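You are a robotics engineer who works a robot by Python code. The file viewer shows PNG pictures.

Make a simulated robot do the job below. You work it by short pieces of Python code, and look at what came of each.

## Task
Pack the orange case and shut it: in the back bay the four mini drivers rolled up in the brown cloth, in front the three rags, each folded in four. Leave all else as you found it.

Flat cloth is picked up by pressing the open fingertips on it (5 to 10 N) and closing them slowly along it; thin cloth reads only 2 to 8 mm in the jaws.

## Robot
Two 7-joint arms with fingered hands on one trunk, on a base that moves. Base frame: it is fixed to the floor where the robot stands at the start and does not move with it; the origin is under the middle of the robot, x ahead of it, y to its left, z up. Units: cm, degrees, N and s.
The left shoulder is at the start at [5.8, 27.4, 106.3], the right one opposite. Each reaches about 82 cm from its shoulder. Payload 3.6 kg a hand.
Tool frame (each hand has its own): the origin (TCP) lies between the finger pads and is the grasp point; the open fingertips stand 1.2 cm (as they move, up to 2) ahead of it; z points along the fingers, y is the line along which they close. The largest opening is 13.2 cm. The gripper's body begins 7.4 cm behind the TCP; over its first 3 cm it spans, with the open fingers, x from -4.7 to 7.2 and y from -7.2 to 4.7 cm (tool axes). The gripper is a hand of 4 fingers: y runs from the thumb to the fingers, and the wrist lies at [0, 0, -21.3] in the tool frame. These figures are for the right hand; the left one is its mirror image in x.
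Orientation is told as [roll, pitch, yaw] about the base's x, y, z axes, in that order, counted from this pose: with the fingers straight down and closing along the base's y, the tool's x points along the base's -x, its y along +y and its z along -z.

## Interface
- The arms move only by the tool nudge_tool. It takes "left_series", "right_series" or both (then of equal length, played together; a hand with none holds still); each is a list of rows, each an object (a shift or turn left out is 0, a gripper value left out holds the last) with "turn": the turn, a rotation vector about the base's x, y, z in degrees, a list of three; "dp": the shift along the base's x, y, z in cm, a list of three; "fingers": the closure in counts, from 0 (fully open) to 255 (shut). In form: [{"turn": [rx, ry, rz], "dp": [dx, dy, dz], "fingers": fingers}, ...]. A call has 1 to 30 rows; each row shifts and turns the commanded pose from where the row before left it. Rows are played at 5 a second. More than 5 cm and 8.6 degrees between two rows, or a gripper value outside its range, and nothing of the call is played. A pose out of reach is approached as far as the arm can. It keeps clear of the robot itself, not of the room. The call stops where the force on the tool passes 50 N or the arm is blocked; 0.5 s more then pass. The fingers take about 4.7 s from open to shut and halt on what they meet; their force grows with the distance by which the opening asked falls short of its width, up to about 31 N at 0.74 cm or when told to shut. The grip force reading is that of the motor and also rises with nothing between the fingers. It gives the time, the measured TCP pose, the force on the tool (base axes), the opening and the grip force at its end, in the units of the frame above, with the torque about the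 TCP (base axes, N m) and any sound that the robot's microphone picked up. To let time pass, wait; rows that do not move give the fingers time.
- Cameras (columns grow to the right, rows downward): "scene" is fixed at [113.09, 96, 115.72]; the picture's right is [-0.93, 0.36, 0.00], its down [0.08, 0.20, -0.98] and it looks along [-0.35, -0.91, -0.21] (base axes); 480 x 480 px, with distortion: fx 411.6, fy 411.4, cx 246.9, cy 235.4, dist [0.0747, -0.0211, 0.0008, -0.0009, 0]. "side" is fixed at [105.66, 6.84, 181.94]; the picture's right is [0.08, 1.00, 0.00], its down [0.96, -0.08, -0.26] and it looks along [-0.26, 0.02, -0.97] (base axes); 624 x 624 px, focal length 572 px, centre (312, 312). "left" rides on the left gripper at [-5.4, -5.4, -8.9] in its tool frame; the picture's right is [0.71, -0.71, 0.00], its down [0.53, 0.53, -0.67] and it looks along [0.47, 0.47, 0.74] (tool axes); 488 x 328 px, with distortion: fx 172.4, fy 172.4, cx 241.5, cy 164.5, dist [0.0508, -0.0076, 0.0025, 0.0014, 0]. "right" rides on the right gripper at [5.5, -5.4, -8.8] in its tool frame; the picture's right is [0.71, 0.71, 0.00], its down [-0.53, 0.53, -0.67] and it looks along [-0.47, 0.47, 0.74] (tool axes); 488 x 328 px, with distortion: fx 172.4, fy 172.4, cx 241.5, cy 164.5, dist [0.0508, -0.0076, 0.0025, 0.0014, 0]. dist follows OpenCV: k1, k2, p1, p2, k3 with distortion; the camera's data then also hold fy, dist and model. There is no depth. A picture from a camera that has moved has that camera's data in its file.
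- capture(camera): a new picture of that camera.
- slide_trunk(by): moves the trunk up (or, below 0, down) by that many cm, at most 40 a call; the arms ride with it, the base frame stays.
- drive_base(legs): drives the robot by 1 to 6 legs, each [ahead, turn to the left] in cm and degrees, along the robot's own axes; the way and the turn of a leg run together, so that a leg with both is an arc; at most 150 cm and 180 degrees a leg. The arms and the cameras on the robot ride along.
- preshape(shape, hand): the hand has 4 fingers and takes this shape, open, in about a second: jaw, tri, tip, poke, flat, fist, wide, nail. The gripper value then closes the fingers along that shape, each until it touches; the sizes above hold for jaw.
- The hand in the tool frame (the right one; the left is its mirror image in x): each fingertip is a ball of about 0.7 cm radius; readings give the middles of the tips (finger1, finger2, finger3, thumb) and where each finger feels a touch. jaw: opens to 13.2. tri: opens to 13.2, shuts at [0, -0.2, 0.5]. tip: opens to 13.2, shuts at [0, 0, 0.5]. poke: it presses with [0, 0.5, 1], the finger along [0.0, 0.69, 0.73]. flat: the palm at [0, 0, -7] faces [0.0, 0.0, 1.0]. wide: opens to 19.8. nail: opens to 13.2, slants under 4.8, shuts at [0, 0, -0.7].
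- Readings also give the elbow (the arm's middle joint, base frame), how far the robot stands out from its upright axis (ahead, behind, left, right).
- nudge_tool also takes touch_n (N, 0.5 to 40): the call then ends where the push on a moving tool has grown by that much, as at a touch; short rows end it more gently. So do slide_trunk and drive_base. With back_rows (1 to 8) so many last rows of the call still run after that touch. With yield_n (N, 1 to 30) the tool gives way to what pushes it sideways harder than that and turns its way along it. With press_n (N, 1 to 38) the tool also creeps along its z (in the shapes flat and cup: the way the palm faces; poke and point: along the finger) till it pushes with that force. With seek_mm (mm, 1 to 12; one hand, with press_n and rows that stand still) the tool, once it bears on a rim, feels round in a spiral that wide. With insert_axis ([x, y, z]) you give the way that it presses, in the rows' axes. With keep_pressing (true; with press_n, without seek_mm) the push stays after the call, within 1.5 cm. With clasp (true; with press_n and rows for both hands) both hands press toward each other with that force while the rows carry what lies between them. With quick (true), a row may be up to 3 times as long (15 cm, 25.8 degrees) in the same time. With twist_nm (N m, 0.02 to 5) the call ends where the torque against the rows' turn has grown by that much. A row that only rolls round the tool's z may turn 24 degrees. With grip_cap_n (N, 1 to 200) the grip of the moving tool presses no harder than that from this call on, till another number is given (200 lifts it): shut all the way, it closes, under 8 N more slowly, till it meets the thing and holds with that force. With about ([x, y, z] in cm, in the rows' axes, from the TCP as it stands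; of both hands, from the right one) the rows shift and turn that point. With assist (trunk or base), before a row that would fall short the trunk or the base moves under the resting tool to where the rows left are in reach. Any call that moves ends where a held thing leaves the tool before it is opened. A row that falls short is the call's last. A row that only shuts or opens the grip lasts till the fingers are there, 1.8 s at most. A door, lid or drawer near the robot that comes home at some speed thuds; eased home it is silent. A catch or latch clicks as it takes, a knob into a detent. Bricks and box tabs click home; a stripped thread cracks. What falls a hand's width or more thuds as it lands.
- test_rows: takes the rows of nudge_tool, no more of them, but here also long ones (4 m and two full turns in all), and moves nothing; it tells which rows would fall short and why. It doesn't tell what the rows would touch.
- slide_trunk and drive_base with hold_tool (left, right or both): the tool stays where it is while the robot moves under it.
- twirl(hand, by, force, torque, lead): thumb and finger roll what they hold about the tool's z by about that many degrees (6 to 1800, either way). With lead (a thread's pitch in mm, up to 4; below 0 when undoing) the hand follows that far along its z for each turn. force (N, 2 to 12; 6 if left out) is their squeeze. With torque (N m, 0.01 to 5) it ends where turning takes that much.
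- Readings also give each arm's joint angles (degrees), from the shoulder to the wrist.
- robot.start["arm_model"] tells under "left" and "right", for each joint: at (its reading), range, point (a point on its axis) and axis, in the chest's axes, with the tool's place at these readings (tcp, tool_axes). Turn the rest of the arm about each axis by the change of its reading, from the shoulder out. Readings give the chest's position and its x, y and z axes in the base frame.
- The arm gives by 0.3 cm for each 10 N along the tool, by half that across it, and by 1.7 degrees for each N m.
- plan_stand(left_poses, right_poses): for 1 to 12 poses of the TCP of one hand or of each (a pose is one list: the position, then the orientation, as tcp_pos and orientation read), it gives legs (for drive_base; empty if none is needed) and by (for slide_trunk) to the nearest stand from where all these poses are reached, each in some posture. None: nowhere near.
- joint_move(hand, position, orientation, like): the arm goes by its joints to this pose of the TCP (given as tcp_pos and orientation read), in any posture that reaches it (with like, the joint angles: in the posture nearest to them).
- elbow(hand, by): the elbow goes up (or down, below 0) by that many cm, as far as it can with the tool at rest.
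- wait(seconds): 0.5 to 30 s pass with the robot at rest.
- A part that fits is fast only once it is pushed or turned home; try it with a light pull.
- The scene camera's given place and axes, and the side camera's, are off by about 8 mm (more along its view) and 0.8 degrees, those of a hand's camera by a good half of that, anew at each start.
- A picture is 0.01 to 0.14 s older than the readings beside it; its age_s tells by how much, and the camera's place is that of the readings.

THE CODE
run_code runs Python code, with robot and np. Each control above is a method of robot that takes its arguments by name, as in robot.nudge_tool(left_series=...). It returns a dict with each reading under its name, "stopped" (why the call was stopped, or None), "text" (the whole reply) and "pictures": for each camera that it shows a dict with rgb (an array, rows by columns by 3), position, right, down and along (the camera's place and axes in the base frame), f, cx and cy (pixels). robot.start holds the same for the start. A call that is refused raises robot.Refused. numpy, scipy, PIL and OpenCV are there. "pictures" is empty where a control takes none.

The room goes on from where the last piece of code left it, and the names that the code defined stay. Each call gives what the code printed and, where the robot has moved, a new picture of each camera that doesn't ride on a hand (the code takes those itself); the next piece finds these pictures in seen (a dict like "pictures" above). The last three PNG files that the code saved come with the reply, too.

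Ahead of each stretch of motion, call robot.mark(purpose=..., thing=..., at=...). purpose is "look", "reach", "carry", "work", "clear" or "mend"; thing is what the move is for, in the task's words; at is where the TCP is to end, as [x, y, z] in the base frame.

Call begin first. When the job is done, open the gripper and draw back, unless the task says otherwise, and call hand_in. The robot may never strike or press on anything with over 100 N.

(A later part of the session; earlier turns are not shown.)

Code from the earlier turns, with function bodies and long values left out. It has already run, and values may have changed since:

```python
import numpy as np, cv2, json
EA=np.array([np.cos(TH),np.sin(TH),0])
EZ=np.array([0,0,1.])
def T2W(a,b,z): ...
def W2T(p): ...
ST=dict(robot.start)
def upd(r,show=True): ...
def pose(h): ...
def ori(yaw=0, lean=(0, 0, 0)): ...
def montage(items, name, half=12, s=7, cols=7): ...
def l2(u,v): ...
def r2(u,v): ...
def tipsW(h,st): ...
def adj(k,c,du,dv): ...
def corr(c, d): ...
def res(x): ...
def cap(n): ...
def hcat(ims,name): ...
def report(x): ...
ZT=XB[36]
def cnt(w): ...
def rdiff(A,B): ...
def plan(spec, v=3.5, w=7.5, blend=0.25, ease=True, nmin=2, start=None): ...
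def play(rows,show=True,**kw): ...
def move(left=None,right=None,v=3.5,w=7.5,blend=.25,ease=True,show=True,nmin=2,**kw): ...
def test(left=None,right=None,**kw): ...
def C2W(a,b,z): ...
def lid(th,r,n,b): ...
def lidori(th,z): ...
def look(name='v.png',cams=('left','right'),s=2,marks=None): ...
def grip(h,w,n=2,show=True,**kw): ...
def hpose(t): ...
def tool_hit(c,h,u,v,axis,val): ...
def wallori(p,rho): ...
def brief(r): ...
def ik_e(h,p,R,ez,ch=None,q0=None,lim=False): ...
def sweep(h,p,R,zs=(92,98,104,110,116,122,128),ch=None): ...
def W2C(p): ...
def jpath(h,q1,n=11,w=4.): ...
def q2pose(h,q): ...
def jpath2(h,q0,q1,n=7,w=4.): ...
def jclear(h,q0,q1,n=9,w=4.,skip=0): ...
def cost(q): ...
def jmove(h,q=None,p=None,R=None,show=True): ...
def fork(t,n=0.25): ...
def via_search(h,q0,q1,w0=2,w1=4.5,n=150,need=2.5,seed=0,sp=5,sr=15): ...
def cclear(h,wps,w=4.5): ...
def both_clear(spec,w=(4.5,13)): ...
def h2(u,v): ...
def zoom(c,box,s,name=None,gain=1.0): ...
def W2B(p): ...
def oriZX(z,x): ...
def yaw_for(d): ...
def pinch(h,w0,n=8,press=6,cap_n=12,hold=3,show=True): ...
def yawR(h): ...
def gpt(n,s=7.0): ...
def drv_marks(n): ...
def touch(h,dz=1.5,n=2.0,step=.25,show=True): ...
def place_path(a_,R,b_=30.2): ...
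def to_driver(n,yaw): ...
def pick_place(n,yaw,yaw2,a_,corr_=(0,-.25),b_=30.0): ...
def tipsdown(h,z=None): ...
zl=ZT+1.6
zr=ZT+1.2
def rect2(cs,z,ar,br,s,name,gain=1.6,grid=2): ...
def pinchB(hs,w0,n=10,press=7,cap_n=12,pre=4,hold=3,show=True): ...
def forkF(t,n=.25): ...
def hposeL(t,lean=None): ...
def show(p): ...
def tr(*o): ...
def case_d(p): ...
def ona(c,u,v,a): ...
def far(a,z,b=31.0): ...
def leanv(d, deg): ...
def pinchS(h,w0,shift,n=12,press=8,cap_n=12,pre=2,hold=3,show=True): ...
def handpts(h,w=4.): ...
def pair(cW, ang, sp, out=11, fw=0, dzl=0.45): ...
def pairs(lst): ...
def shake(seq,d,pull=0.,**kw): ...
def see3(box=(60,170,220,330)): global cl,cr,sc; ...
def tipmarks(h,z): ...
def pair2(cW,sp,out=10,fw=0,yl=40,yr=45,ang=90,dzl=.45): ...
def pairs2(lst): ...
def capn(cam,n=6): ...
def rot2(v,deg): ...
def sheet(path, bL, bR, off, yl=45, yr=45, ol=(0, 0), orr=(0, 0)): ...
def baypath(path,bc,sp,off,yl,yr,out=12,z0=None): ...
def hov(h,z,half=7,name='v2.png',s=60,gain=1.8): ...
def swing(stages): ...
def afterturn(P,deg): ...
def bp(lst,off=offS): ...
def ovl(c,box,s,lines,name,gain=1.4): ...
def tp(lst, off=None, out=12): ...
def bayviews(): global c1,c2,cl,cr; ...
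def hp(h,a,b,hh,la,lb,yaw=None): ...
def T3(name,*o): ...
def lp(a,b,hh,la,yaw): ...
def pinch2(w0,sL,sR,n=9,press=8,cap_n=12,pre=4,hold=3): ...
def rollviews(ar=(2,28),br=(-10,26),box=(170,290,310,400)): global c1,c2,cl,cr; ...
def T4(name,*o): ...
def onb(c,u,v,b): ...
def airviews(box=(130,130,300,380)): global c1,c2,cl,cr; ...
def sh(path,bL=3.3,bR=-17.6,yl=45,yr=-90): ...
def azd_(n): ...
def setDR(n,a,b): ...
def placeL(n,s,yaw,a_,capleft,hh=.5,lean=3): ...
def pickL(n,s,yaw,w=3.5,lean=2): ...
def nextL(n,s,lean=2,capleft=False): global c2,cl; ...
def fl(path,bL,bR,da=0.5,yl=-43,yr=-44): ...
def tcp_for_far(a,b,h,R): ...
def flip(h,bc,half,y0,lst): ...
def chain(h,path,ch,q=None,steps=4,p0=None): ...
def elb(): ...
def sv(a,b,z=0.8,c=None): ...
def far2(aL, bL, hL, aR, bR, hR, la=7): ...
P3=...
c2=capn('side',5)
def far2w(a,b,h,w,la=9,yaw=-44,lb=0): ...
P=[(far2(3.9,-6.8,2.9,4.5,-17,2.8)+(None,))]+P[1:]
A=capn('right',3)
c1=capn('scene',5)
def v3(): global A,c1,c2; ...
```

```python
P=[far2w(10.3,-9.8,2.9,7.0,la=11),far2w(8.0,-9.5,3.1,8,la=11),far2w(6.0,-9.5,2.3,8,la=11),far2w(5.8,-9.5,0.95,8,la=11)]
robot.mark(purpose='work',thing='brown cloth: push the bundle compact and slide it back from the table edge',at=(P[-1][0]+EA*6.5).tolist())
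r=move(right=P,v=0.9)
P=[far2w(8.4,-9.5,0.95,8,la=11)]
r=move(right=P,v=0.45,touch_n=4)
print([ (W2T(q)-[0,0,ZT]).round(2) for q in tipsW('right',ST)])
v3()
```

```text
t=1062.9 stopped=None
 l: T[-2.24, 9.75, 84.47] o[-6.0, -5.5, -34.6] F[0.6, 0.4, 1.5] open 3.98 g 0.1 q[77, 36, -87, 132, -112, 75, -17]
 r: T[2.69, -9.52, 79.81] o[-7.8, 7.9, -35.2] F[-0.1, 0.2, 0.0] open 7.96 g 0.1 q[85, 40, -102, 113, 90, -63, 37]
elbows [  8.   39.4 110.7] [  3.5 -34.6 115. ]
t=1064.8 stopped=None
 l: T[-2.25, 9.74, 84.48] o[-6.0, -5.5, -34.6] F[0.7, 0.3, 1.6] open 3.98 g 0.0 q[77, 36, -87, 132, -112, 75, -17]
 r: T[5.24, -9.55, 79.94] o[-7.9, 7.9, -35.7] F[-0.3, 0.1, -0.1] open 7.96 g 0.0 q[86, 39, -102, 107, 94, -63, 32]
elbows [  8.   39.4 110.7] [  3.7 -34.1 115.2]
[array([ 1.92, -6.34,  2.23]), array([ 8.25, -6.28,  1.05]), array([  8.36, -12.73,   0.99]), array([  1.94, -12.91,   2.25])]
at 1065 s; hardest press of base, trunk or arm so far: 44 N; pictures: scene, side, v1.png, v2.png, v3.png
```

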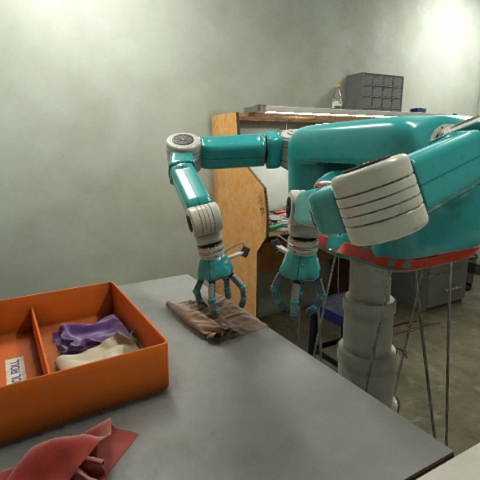

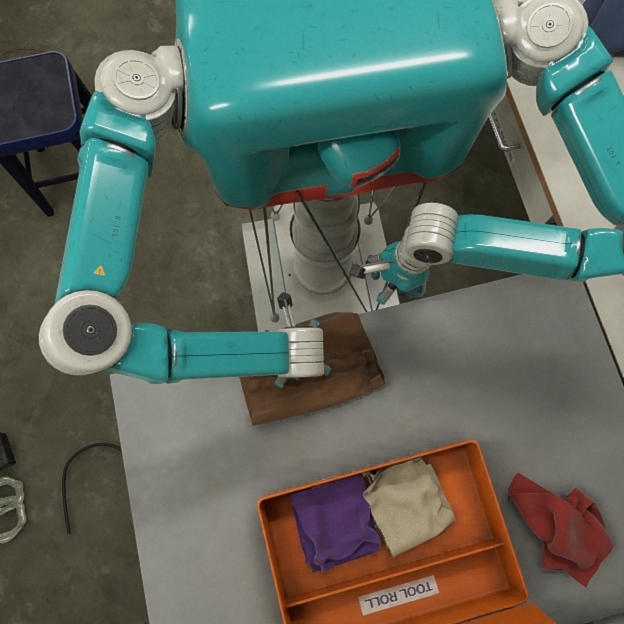

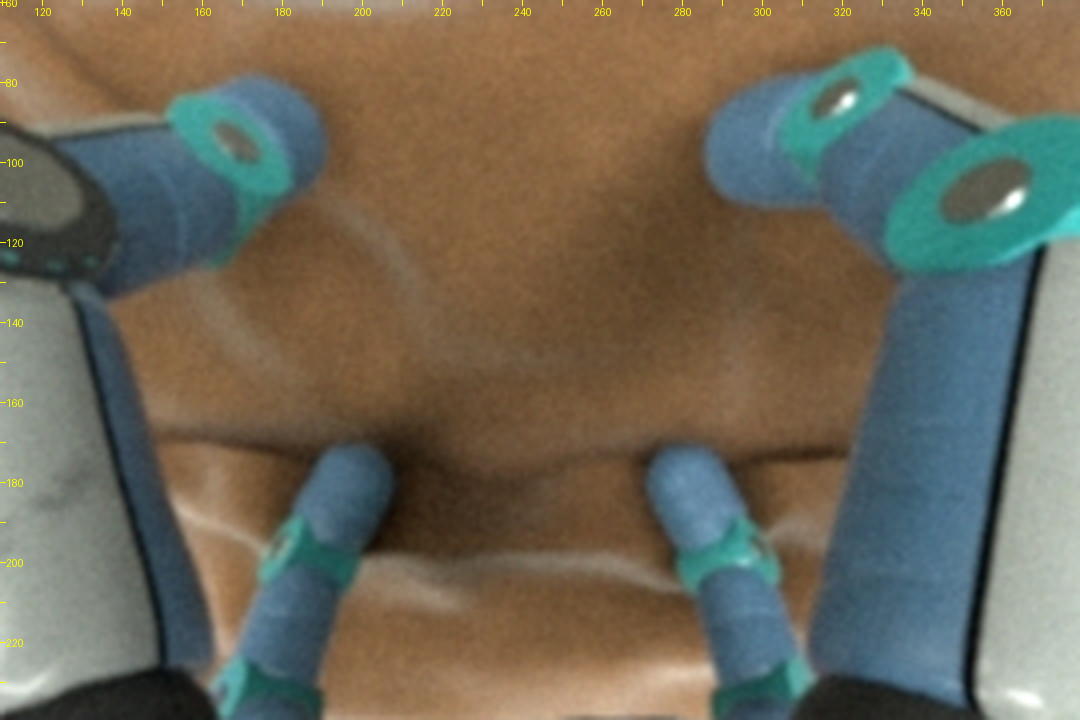

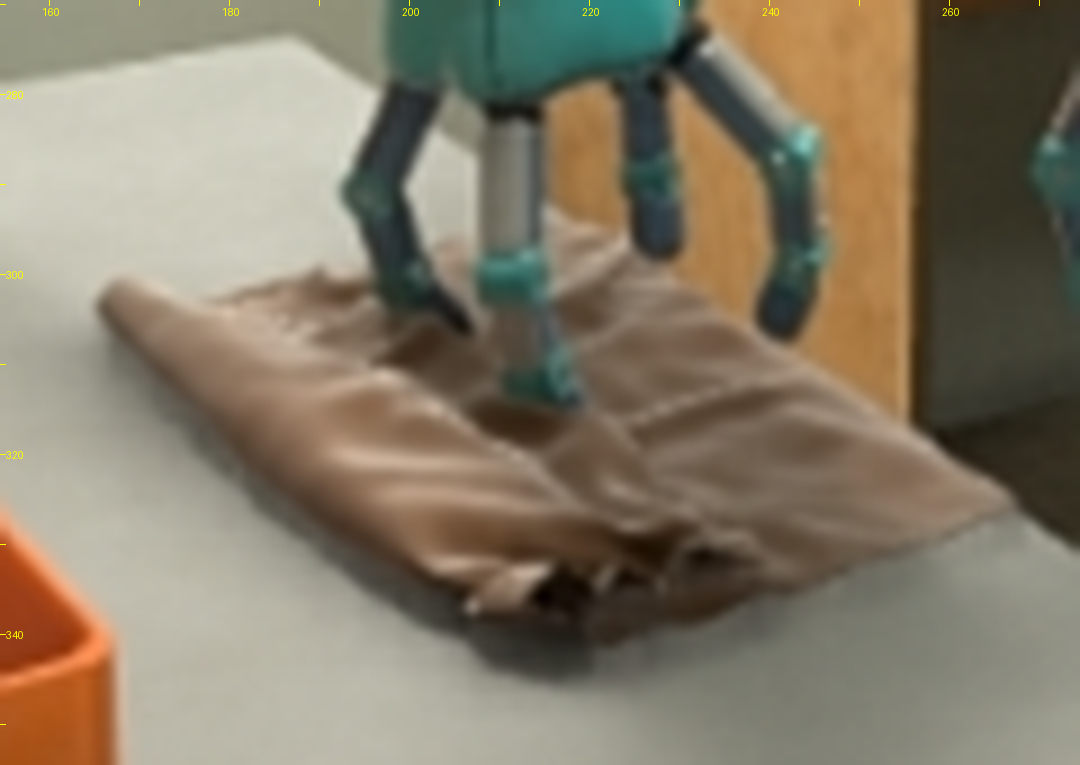

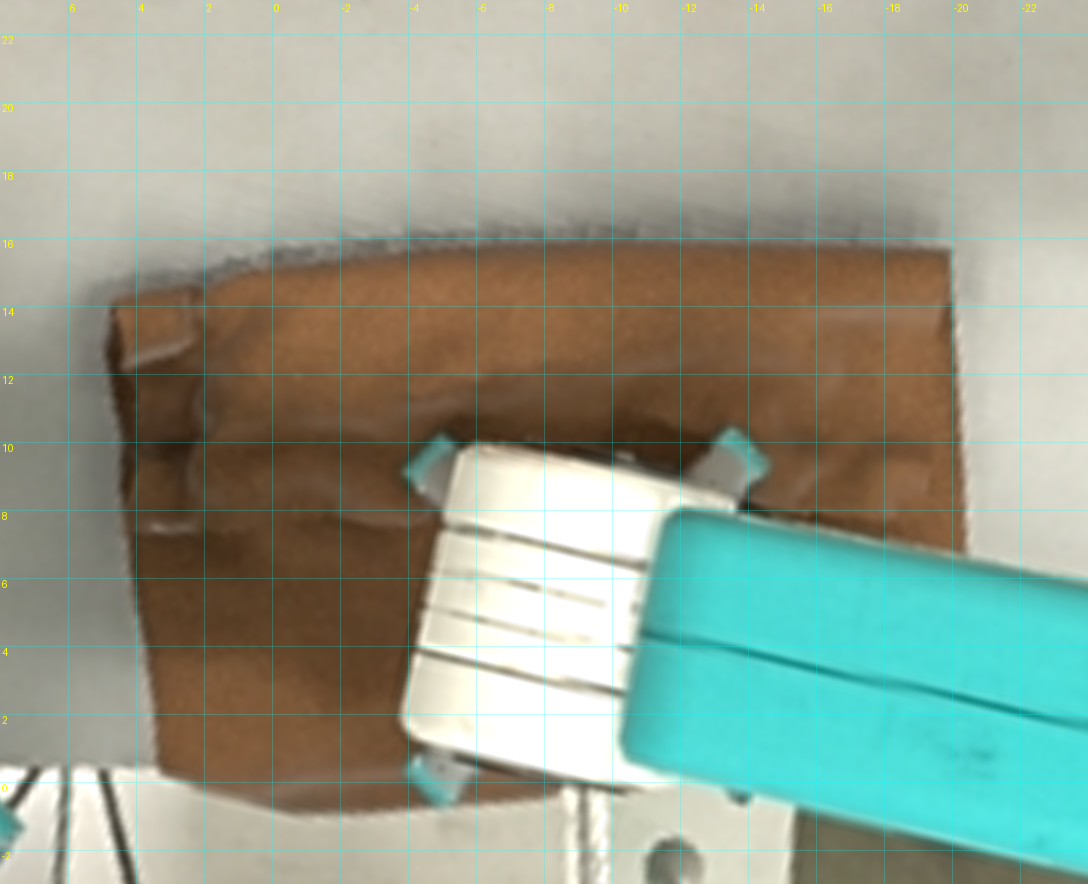

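```python
r=touch('right',dz=1.0,n=3,step=.2)
r=upd(robot.nudge_tool(right_series=[{'dp':[0,0,0]}]*2+[{'dp':(EA*0.4).tolist()}]*14,press_n=5))
print([ (W2T(q)-[0,0,ZT]).round(2) for q in tipsW('right',ST)])
v3()
```

```text
t=1066.2 stopped=stopped in row 4 (right hand): the force on the tool changed by as much as was asked; the commanded pose now lies on the row's line, as far along as the tool got
 l: T[-2.25, 9.75, 84.47] o[-6.0, -5.5, -34.6] F[0.7, 0.3, 1.6] open 3.98 g 0.0 q[77, 36, -87, 132, -112, 75, -17]
 r: T[5.24, -9.51, 79.65] o[-7.7, 7.9, -35.7] F[0.1, 0.0, 1.3] open 7.96 g 0.0 q[85, 39, -102, 107, 93, -63, 32]
  stopped in row 4 (right hand): the force on the tool changed by as much as was asked; the commanded pose now lies on the row's line, as far along as the tool got
elbows [  8.   39.4 110.7] [  3.7 -34.  115. ]
t=1069.9 stopped=None
 l: T[-2.29, 9.75, 84.49] o[-6.0, -5.5, -34.6] F[0.6, 0.3, 1.7] open 3.98 g 0.0 q[77, 36, -87, 132, -112, 75, -17]
 r: T[10.73, -9.51, 79.61] o[-7.6, 7.5, -35.7] F[-2.1, -0.1, 6.5] open 8.03 g 0.0 q[84, 36, -99, 94, 98, -66, 22]
  right_touch: [None, [-0.38, 4.95, 1.29], [-4.78, 0.36, 1.25], None]
elbows [  8.   39.4 110.7] [  4.1 -32.8 114.2]
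[array([ 7.42, -6.29,  1.86]), array([13.87, -6.12,  0.66]), array([ 13.98, -12.73,   0.64]), array([  7.43, -12.87,   1.9 ])]
at 1071 s; hardest press of base, trunk or arm so far: 44 N; pictures: scene, side, v1.png, v2.png, v3.png
```

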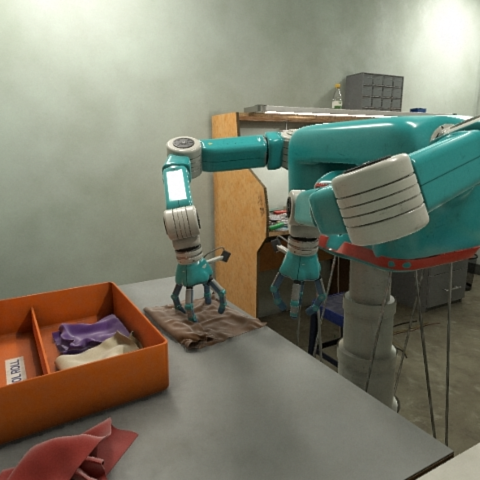

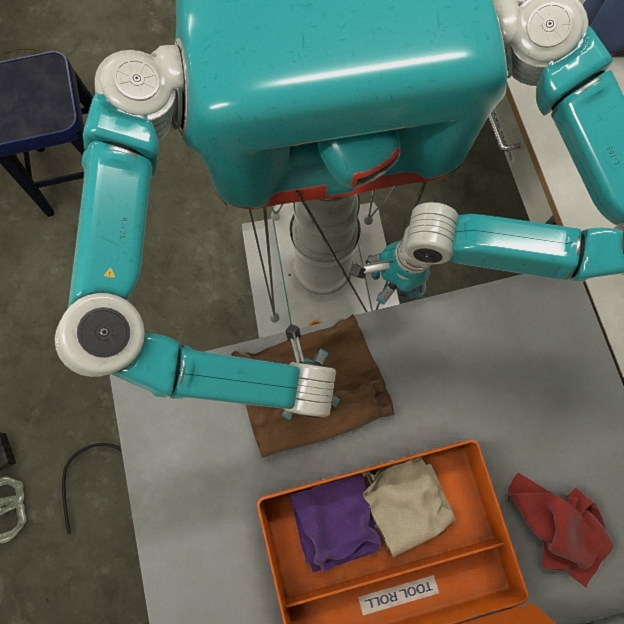

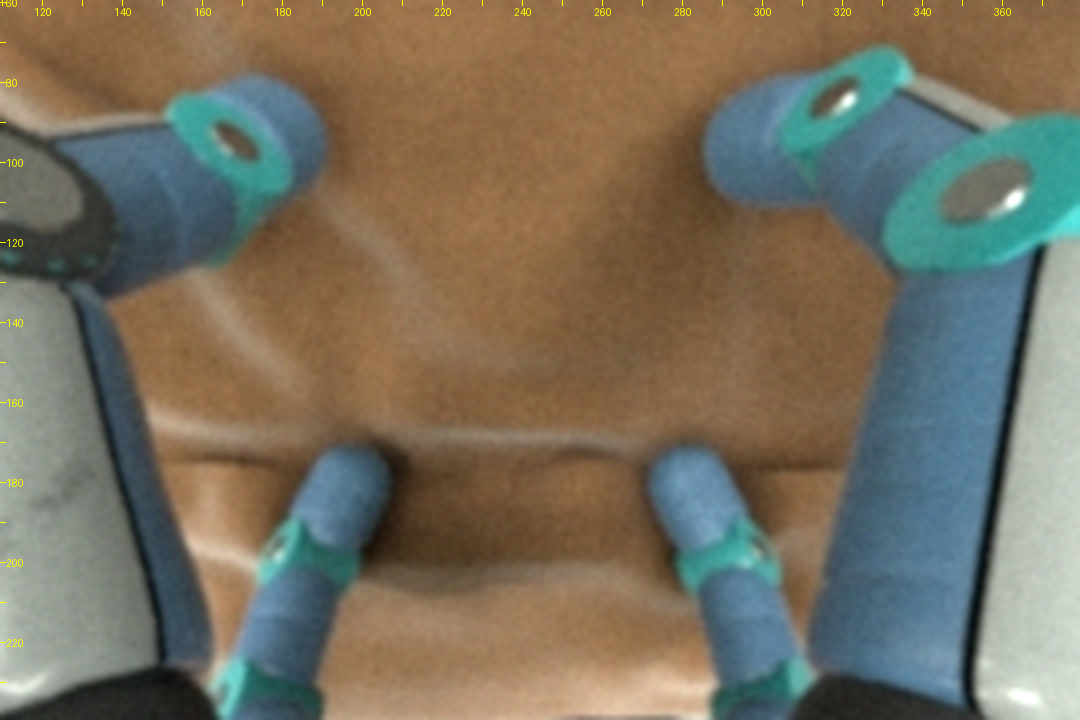

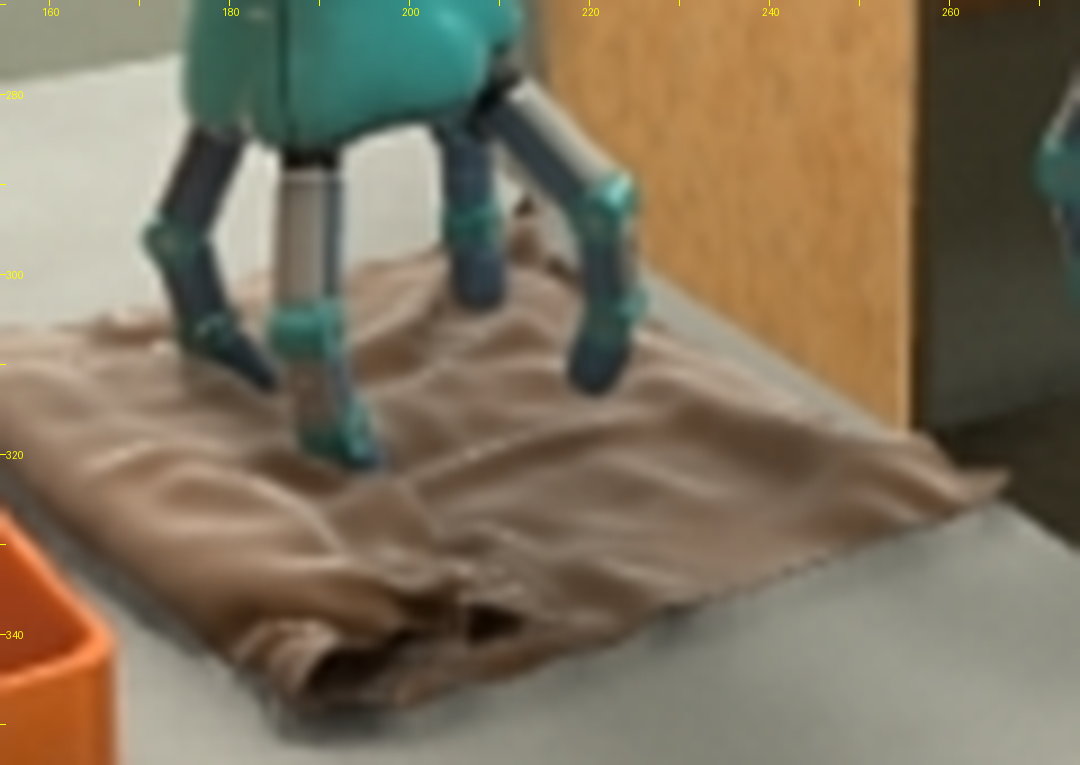

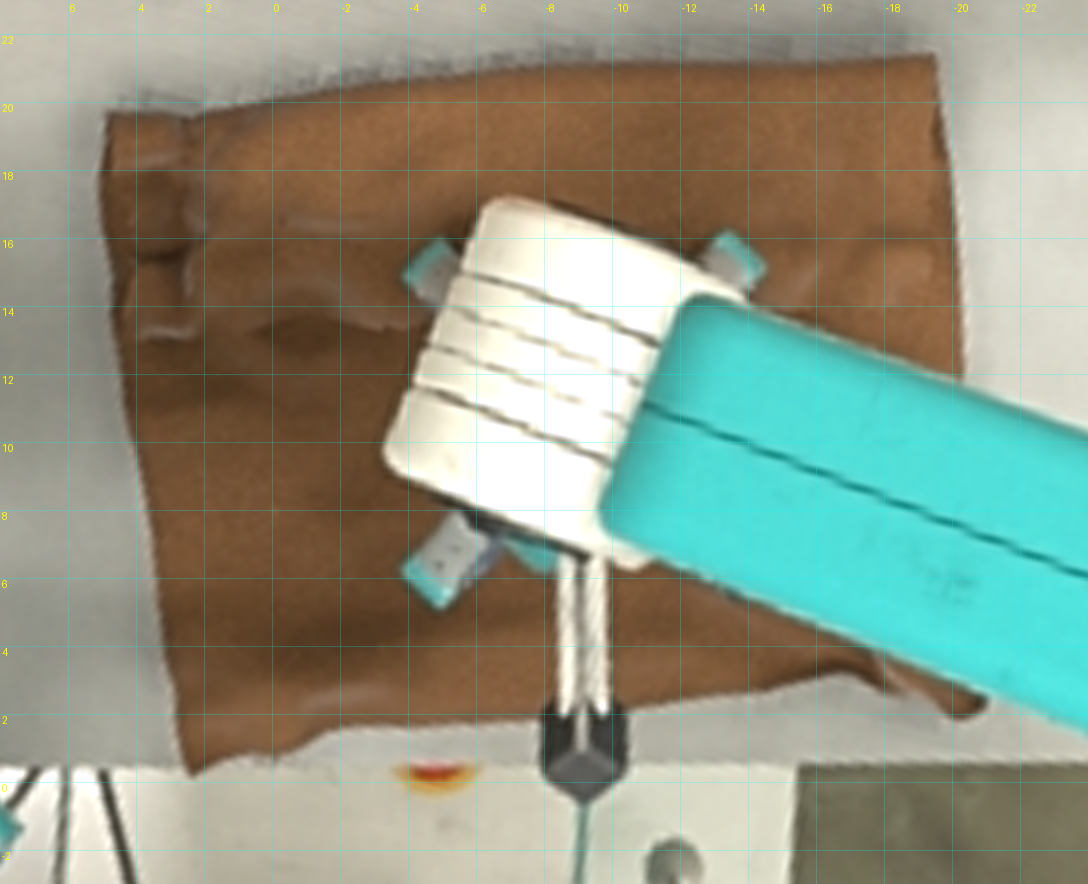

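```python
p,R=pose('right')
Rp=[(p+EZ*2.6-EA*1.0,R,4.2),(T2W(6.0,-17.9,zr+3.6),ori(-42),4.2)]
pl,Rl=pose('left')
Lp=[(T2W(0,7,zl+5),Rl,4.2),(T2W(3.6,0.3,zl+3.0),ori(-47),4.2)]
test(left=Lp,right=Rp);both_clear({'left':Lp,'right':Rp},(4.2,6))
```

```text
6 rows: every row is in reach
left fingertips at the last pose, as now bent (base frame): [[84.6, 13.8, 82.0], [84.2, 17.4, 82.0], [80.4, 17.0, 82.0], [80.9, 13.2, 81.9]]
right fingertips at the last pose, as now bent (base frame): [[83.9, 0.2, 81.9], [90.2, 1.6, 81.7], [91.8, -4.9, 81.8], [85.2, -6.3, 81.9]]
min hands, caseL, caseR, tableL, tableR [ 3.6 19.6 10.9  3.4  0.6]
at 1071 s; hardest press of base, trunk or arm so far: 44 N; pictures: scene, side
```

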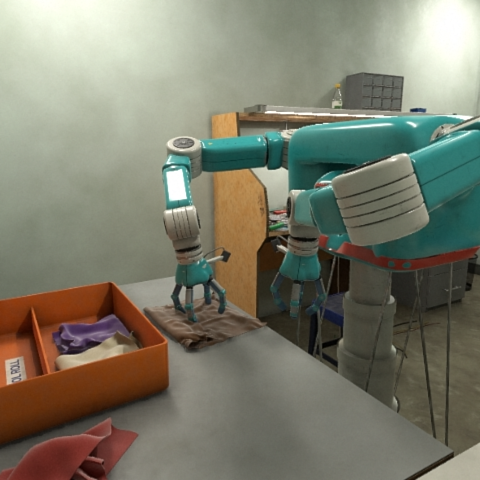

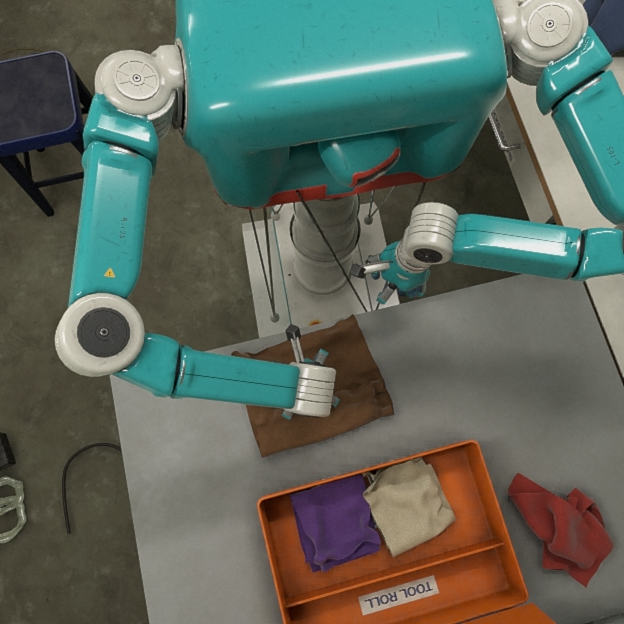

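```python
Rp[0]=(Rp[0][0],Rp[0][1])
robot.mark(purpose='reach',thing='brown cloth: corners of the tail',at=Rp[-1][0].tolist())
r=move(left=Lp,right=Rp,v=1.8)
cl=hov('left',ZT+.5,6,'v1.png',70);cr=hov('right',ZT+.6,6,'v2.png',70)
c2=capn('side',4);rect2([c2],ZT+1,(-3,23),(-24,8),34,'v3.png',1.6)
```

```text
t=1073.5 stopped=None
 l: T[3.6, 0.3, 82.49] o[-0.2, 0.3, -37.8] F[0.8, 0.5, 1.5] open 4.14 g 0.0 q[82, 16, -87, 100, -102, 78, -31]
 r: T[5.96, -17.98, 82.33] o[-0.2, 0.8, -32.8] F[0.0, 0.3, -0.1] open 4.12 g 0.0 q[86, 57, -104, 122, 80, -60, 32]
elbows [  8.5  28.1 110.4] [ -0.9 -42.  118.5]
at 1073 s; hardest press of base, trunk or arm so far: 44 N; pictures: scene, side, v1.png, v2.png, v3.png
```

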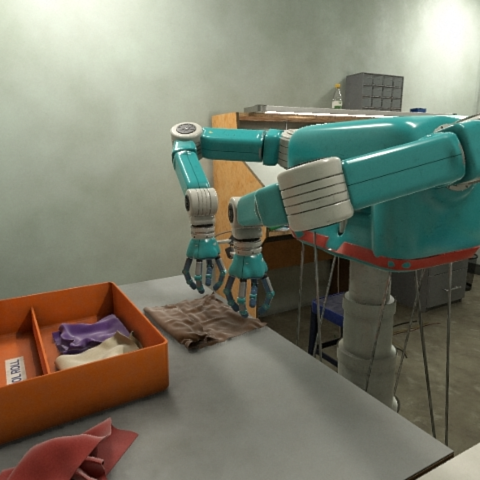

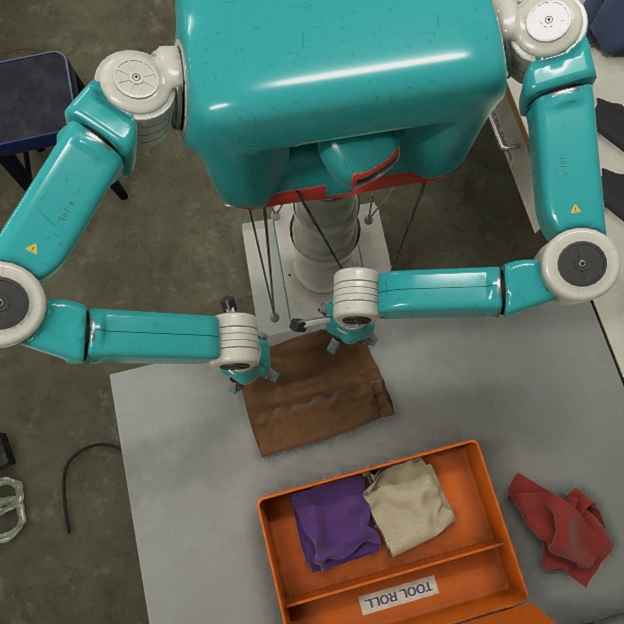

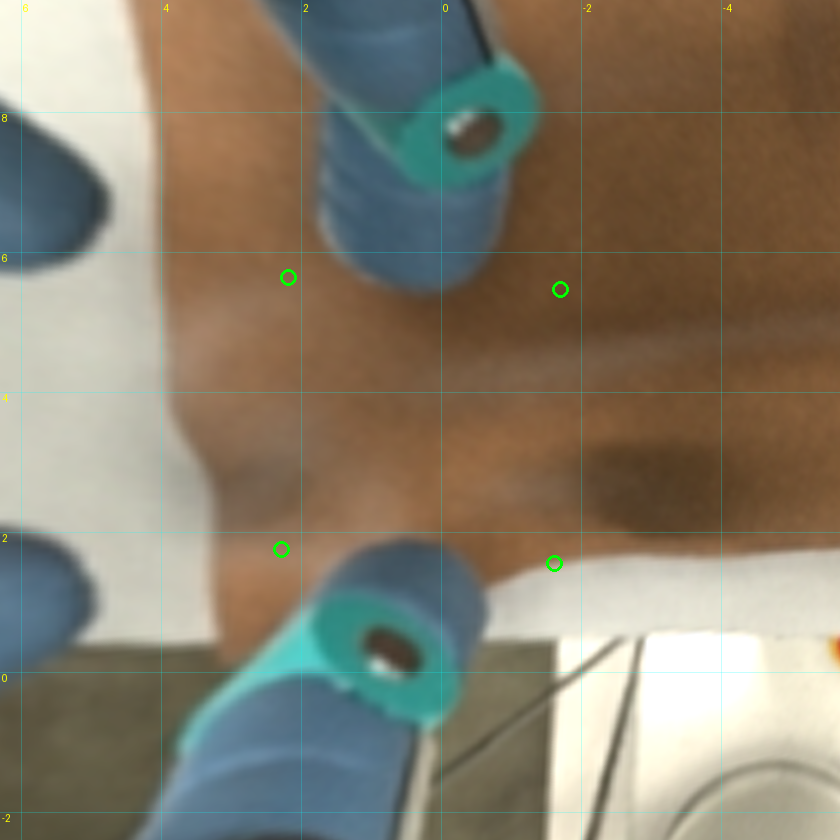

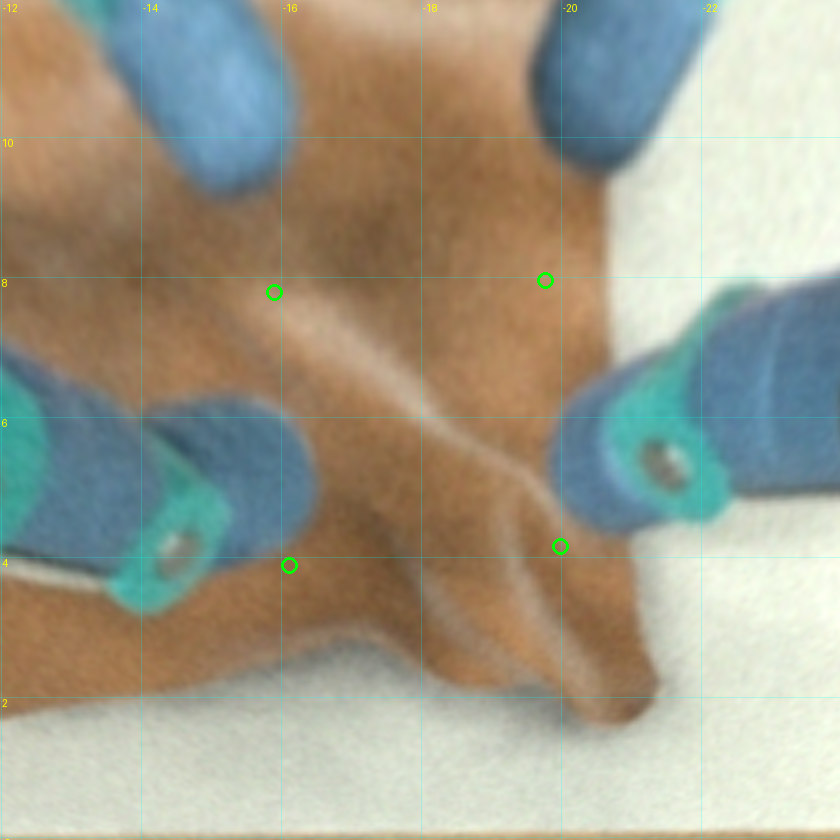

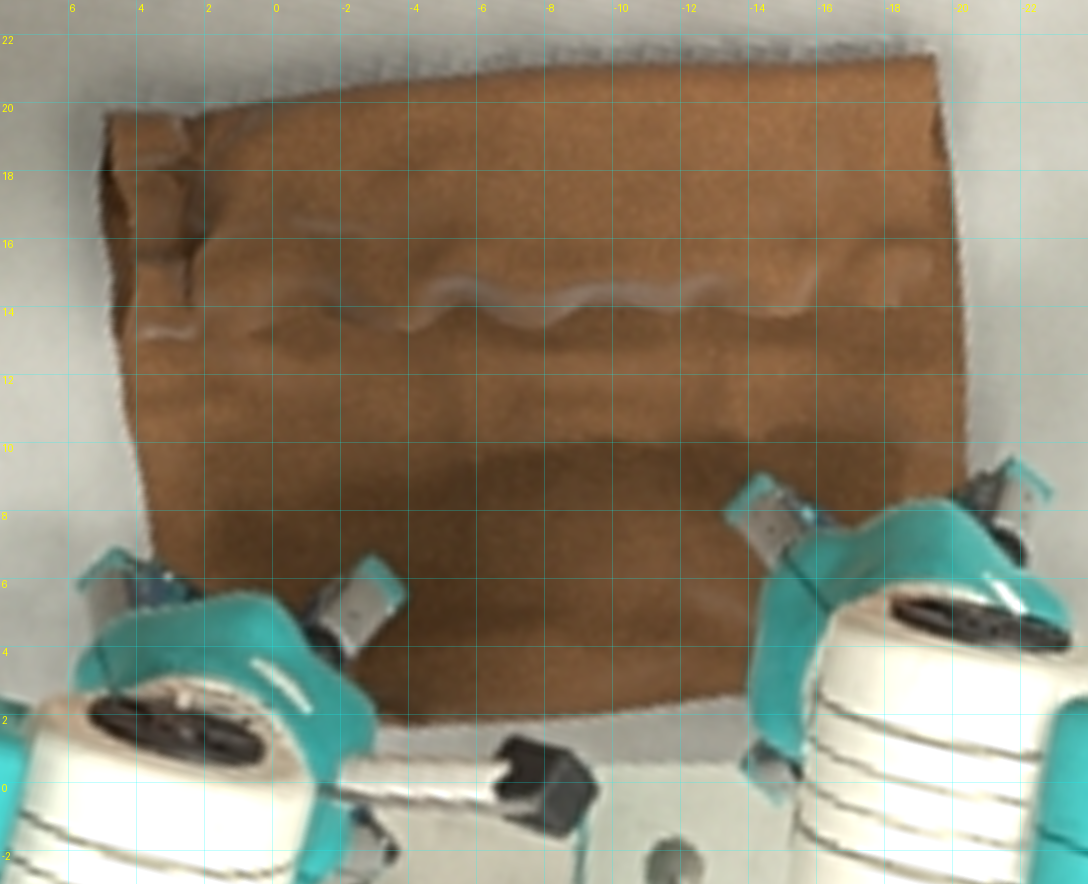

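```python
r=move(left=[(T2W(3.65,0.6,zl+1.2),ori(-40)),(T2W(3.65,0.6,zl+0.12),ori(-40))],right=[(T2W(5.5,-18.0,zr+1.4),ori(-42)),(T2W(5.5,-18.0,zr+0.12),ori(-42))],v=1.0)
r=pinch2(4.15,(0.6,-0.8),(0.6,0.8),n=12,cap_n=13)
def gaps():
    for h in('left','right'):
        t=np.array(ST[h+'_fingertips']);print(h,'opposite tips',np.linalg.norm(t[0]-t[2]).round(2),np.linalg.norm(t[1]-t[3]).round(2),'open',ST[h+'_opening'])
gaps()
rollviews((-3,23),(-26,10),(150,260,280,360))
```

```text
t=1075.1 stopped=None
 l: T[3.68, 0.55, 79.56] o[0.2, 0.0, -31.2] F[0.4, 0.7, 2.8] open 4.16 g 0.1 q[80, 15, -89, 98, -105, 77, -25]
 r: T[5.53, -18.01, 79.21] o[-0.1, -0.2, -32.8] F[0.0, 0.4, -0.2] open 4.12 g 0.0 q[83, 54, -106, 120, 74, -59, 35]
elbows [  8.   28.1 108.5] [ -0.4 -41.6 116.4]
t=1079.1 stopped=None
 l: T[4.19, -0.31, 79.26] o[0.0, -0.1, -31.3] F[0.0, 1.8, 9.9] open 1.61 g 13.1 q[80, 13, -89, 96, -105, 76, -27]
 r: T[6.13, -17.2, 78.84] o[-0.1, -0.2, -32.8] F[-0.6, -1.0, 7.1] open 1.77 g 12.7 q[82, 52, -105, 118, 74, -59, 35]
  left_mean force: [0.22, 1.59, 8.56]
  right_mean force: [-0.7, -1.25, 8.54]
elbows [  7.8  27.4 108.3] [ 1.000e-01 -4.080e+01  1.158e+02]
left opposite tips 1.37 1.78 open 1.61
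right opposite tips 1.52 1.83 open 1.77
at 1079 s; hardest press of base, trunk or arm so far: 44 N; pictures: scene, side, v1.png, v2.png, v3.png
```

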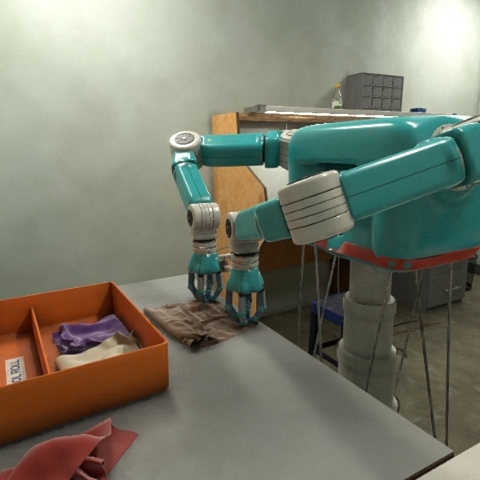

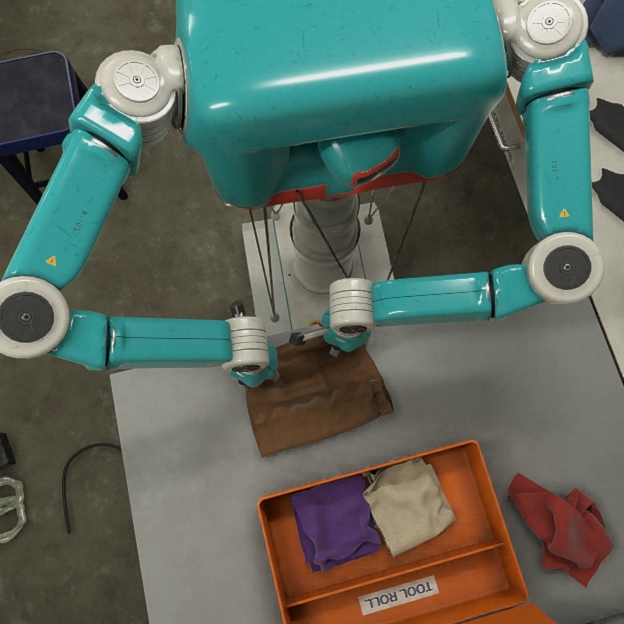

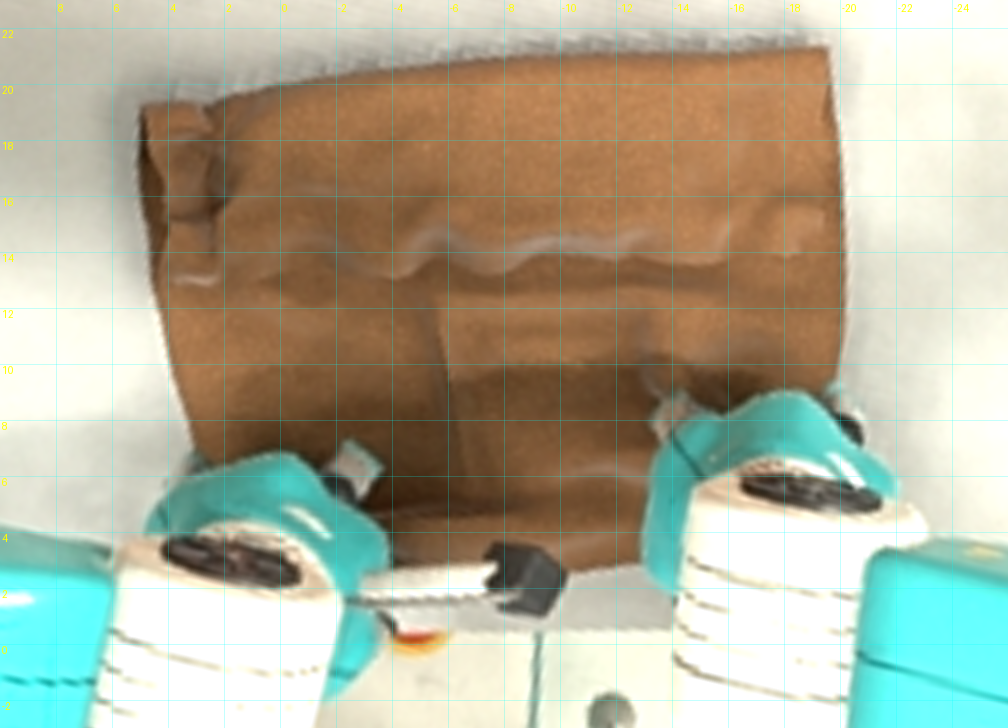

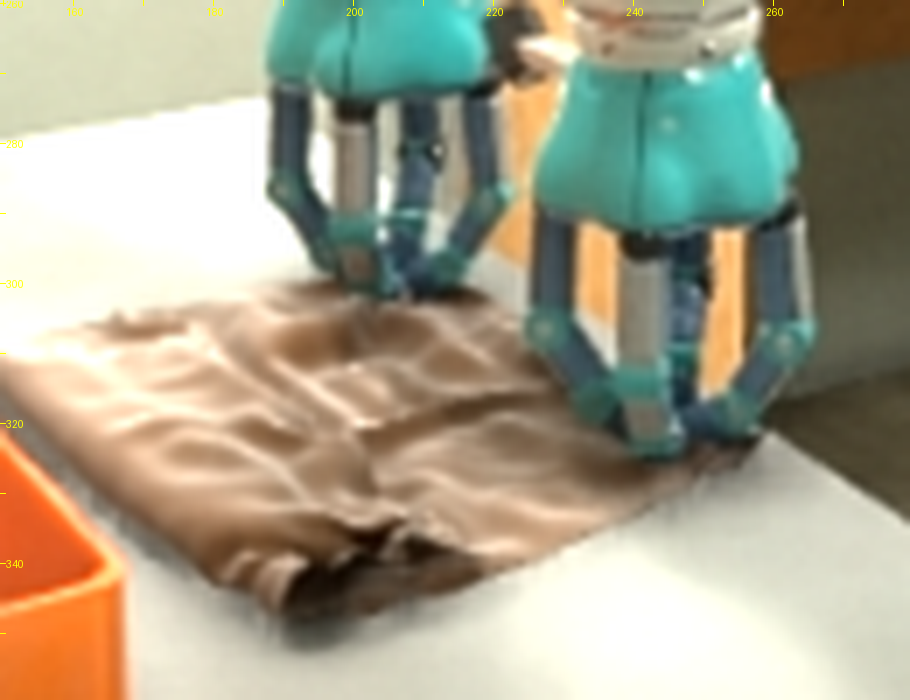

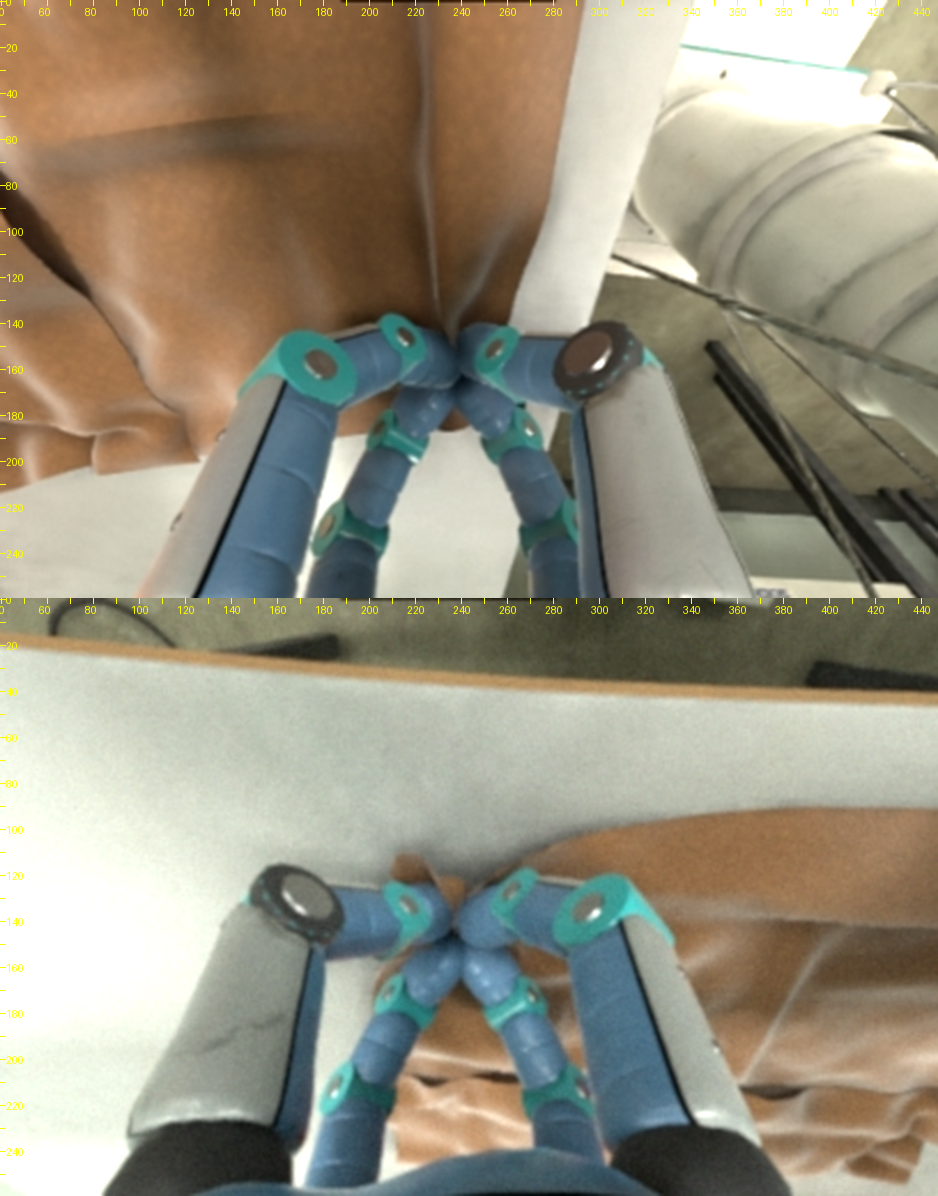

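```python
def two(lst,bL=-0.3,bR=-17.2,yl=-40,yr=-42,out=3):
    L=[];R=[]
    for aL,hL,aR,hR,fw in lst:
        L.append((T2W(aL,bL,zl+hL),ori(yl,leanv((-fw,out),np.hypot(fw,out)))));R.append((T2W(aR,bR,zr+hR),ori(yr,leanv((-fw,-out),np.hypot(fw,out)))))
    return L,R
L,R_=two([(4.2,1.2,6.1,1.2,0),(2.5,2.0,4.2,2.0,0),(0.6,2.4,2.3,2.3,0),(2.9,6.0,4.4,5.0,0)],out=1)
test(left=L,right=R_)
robot.mark(purpose='work',thing='brown cloth: wrap the tail over the drivers',at=T2W(17,-17.2,zr+2.4).tolist())
r=move(left=L,right=R_,v=0.7)
gaps();rollviews((-3,23),(-26,10),(150,250,280,360))
```

```text
5 rows: every row is in reach
left fingertips at the last pose, as now bent (base frame): [[82.5, 14.4, 85.1], [82.4, 15.5, 85.0], [81.3, 15.1, 85.0], [81.5, 13.9, 85.0]]
right fingertips at the last pose, as now bent (base frame): [[85.3, -1.3, 83.5], [86.5, -1.1, 83.5], [86.6, -2.1, 83.7], [85.5, -2.7, 83.4]]
t=1082.8 stopped=None
 l: T[2.98, -0.21, 85.16] o[-0.6, -0.6, -30.4] F[0.6, 0.3, 1.5] open 1.31 g 13.3 q[84, 16, -84, 103, -100, 80, -22]
 r: T[4.46, -17.23, 83.75] o[0.7, 0.6, -32.9] F[-0.3, 0.5, -0.4] open 1.5 g 13.1 q[87, 58, -102, 126, 78, -62, 36]
elbows [  8.6  28.  111.5] [ -1.2 -42.5 118.9]
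left opposite tips 1.39 1.67 open 1.31
right opposite tips 1.38 1.77 open 1.5
at 1083 s; hardest press of base, trunk or arm so far: 44 N; pictures: scene, side, v1.png, v2.png, v3.png
```

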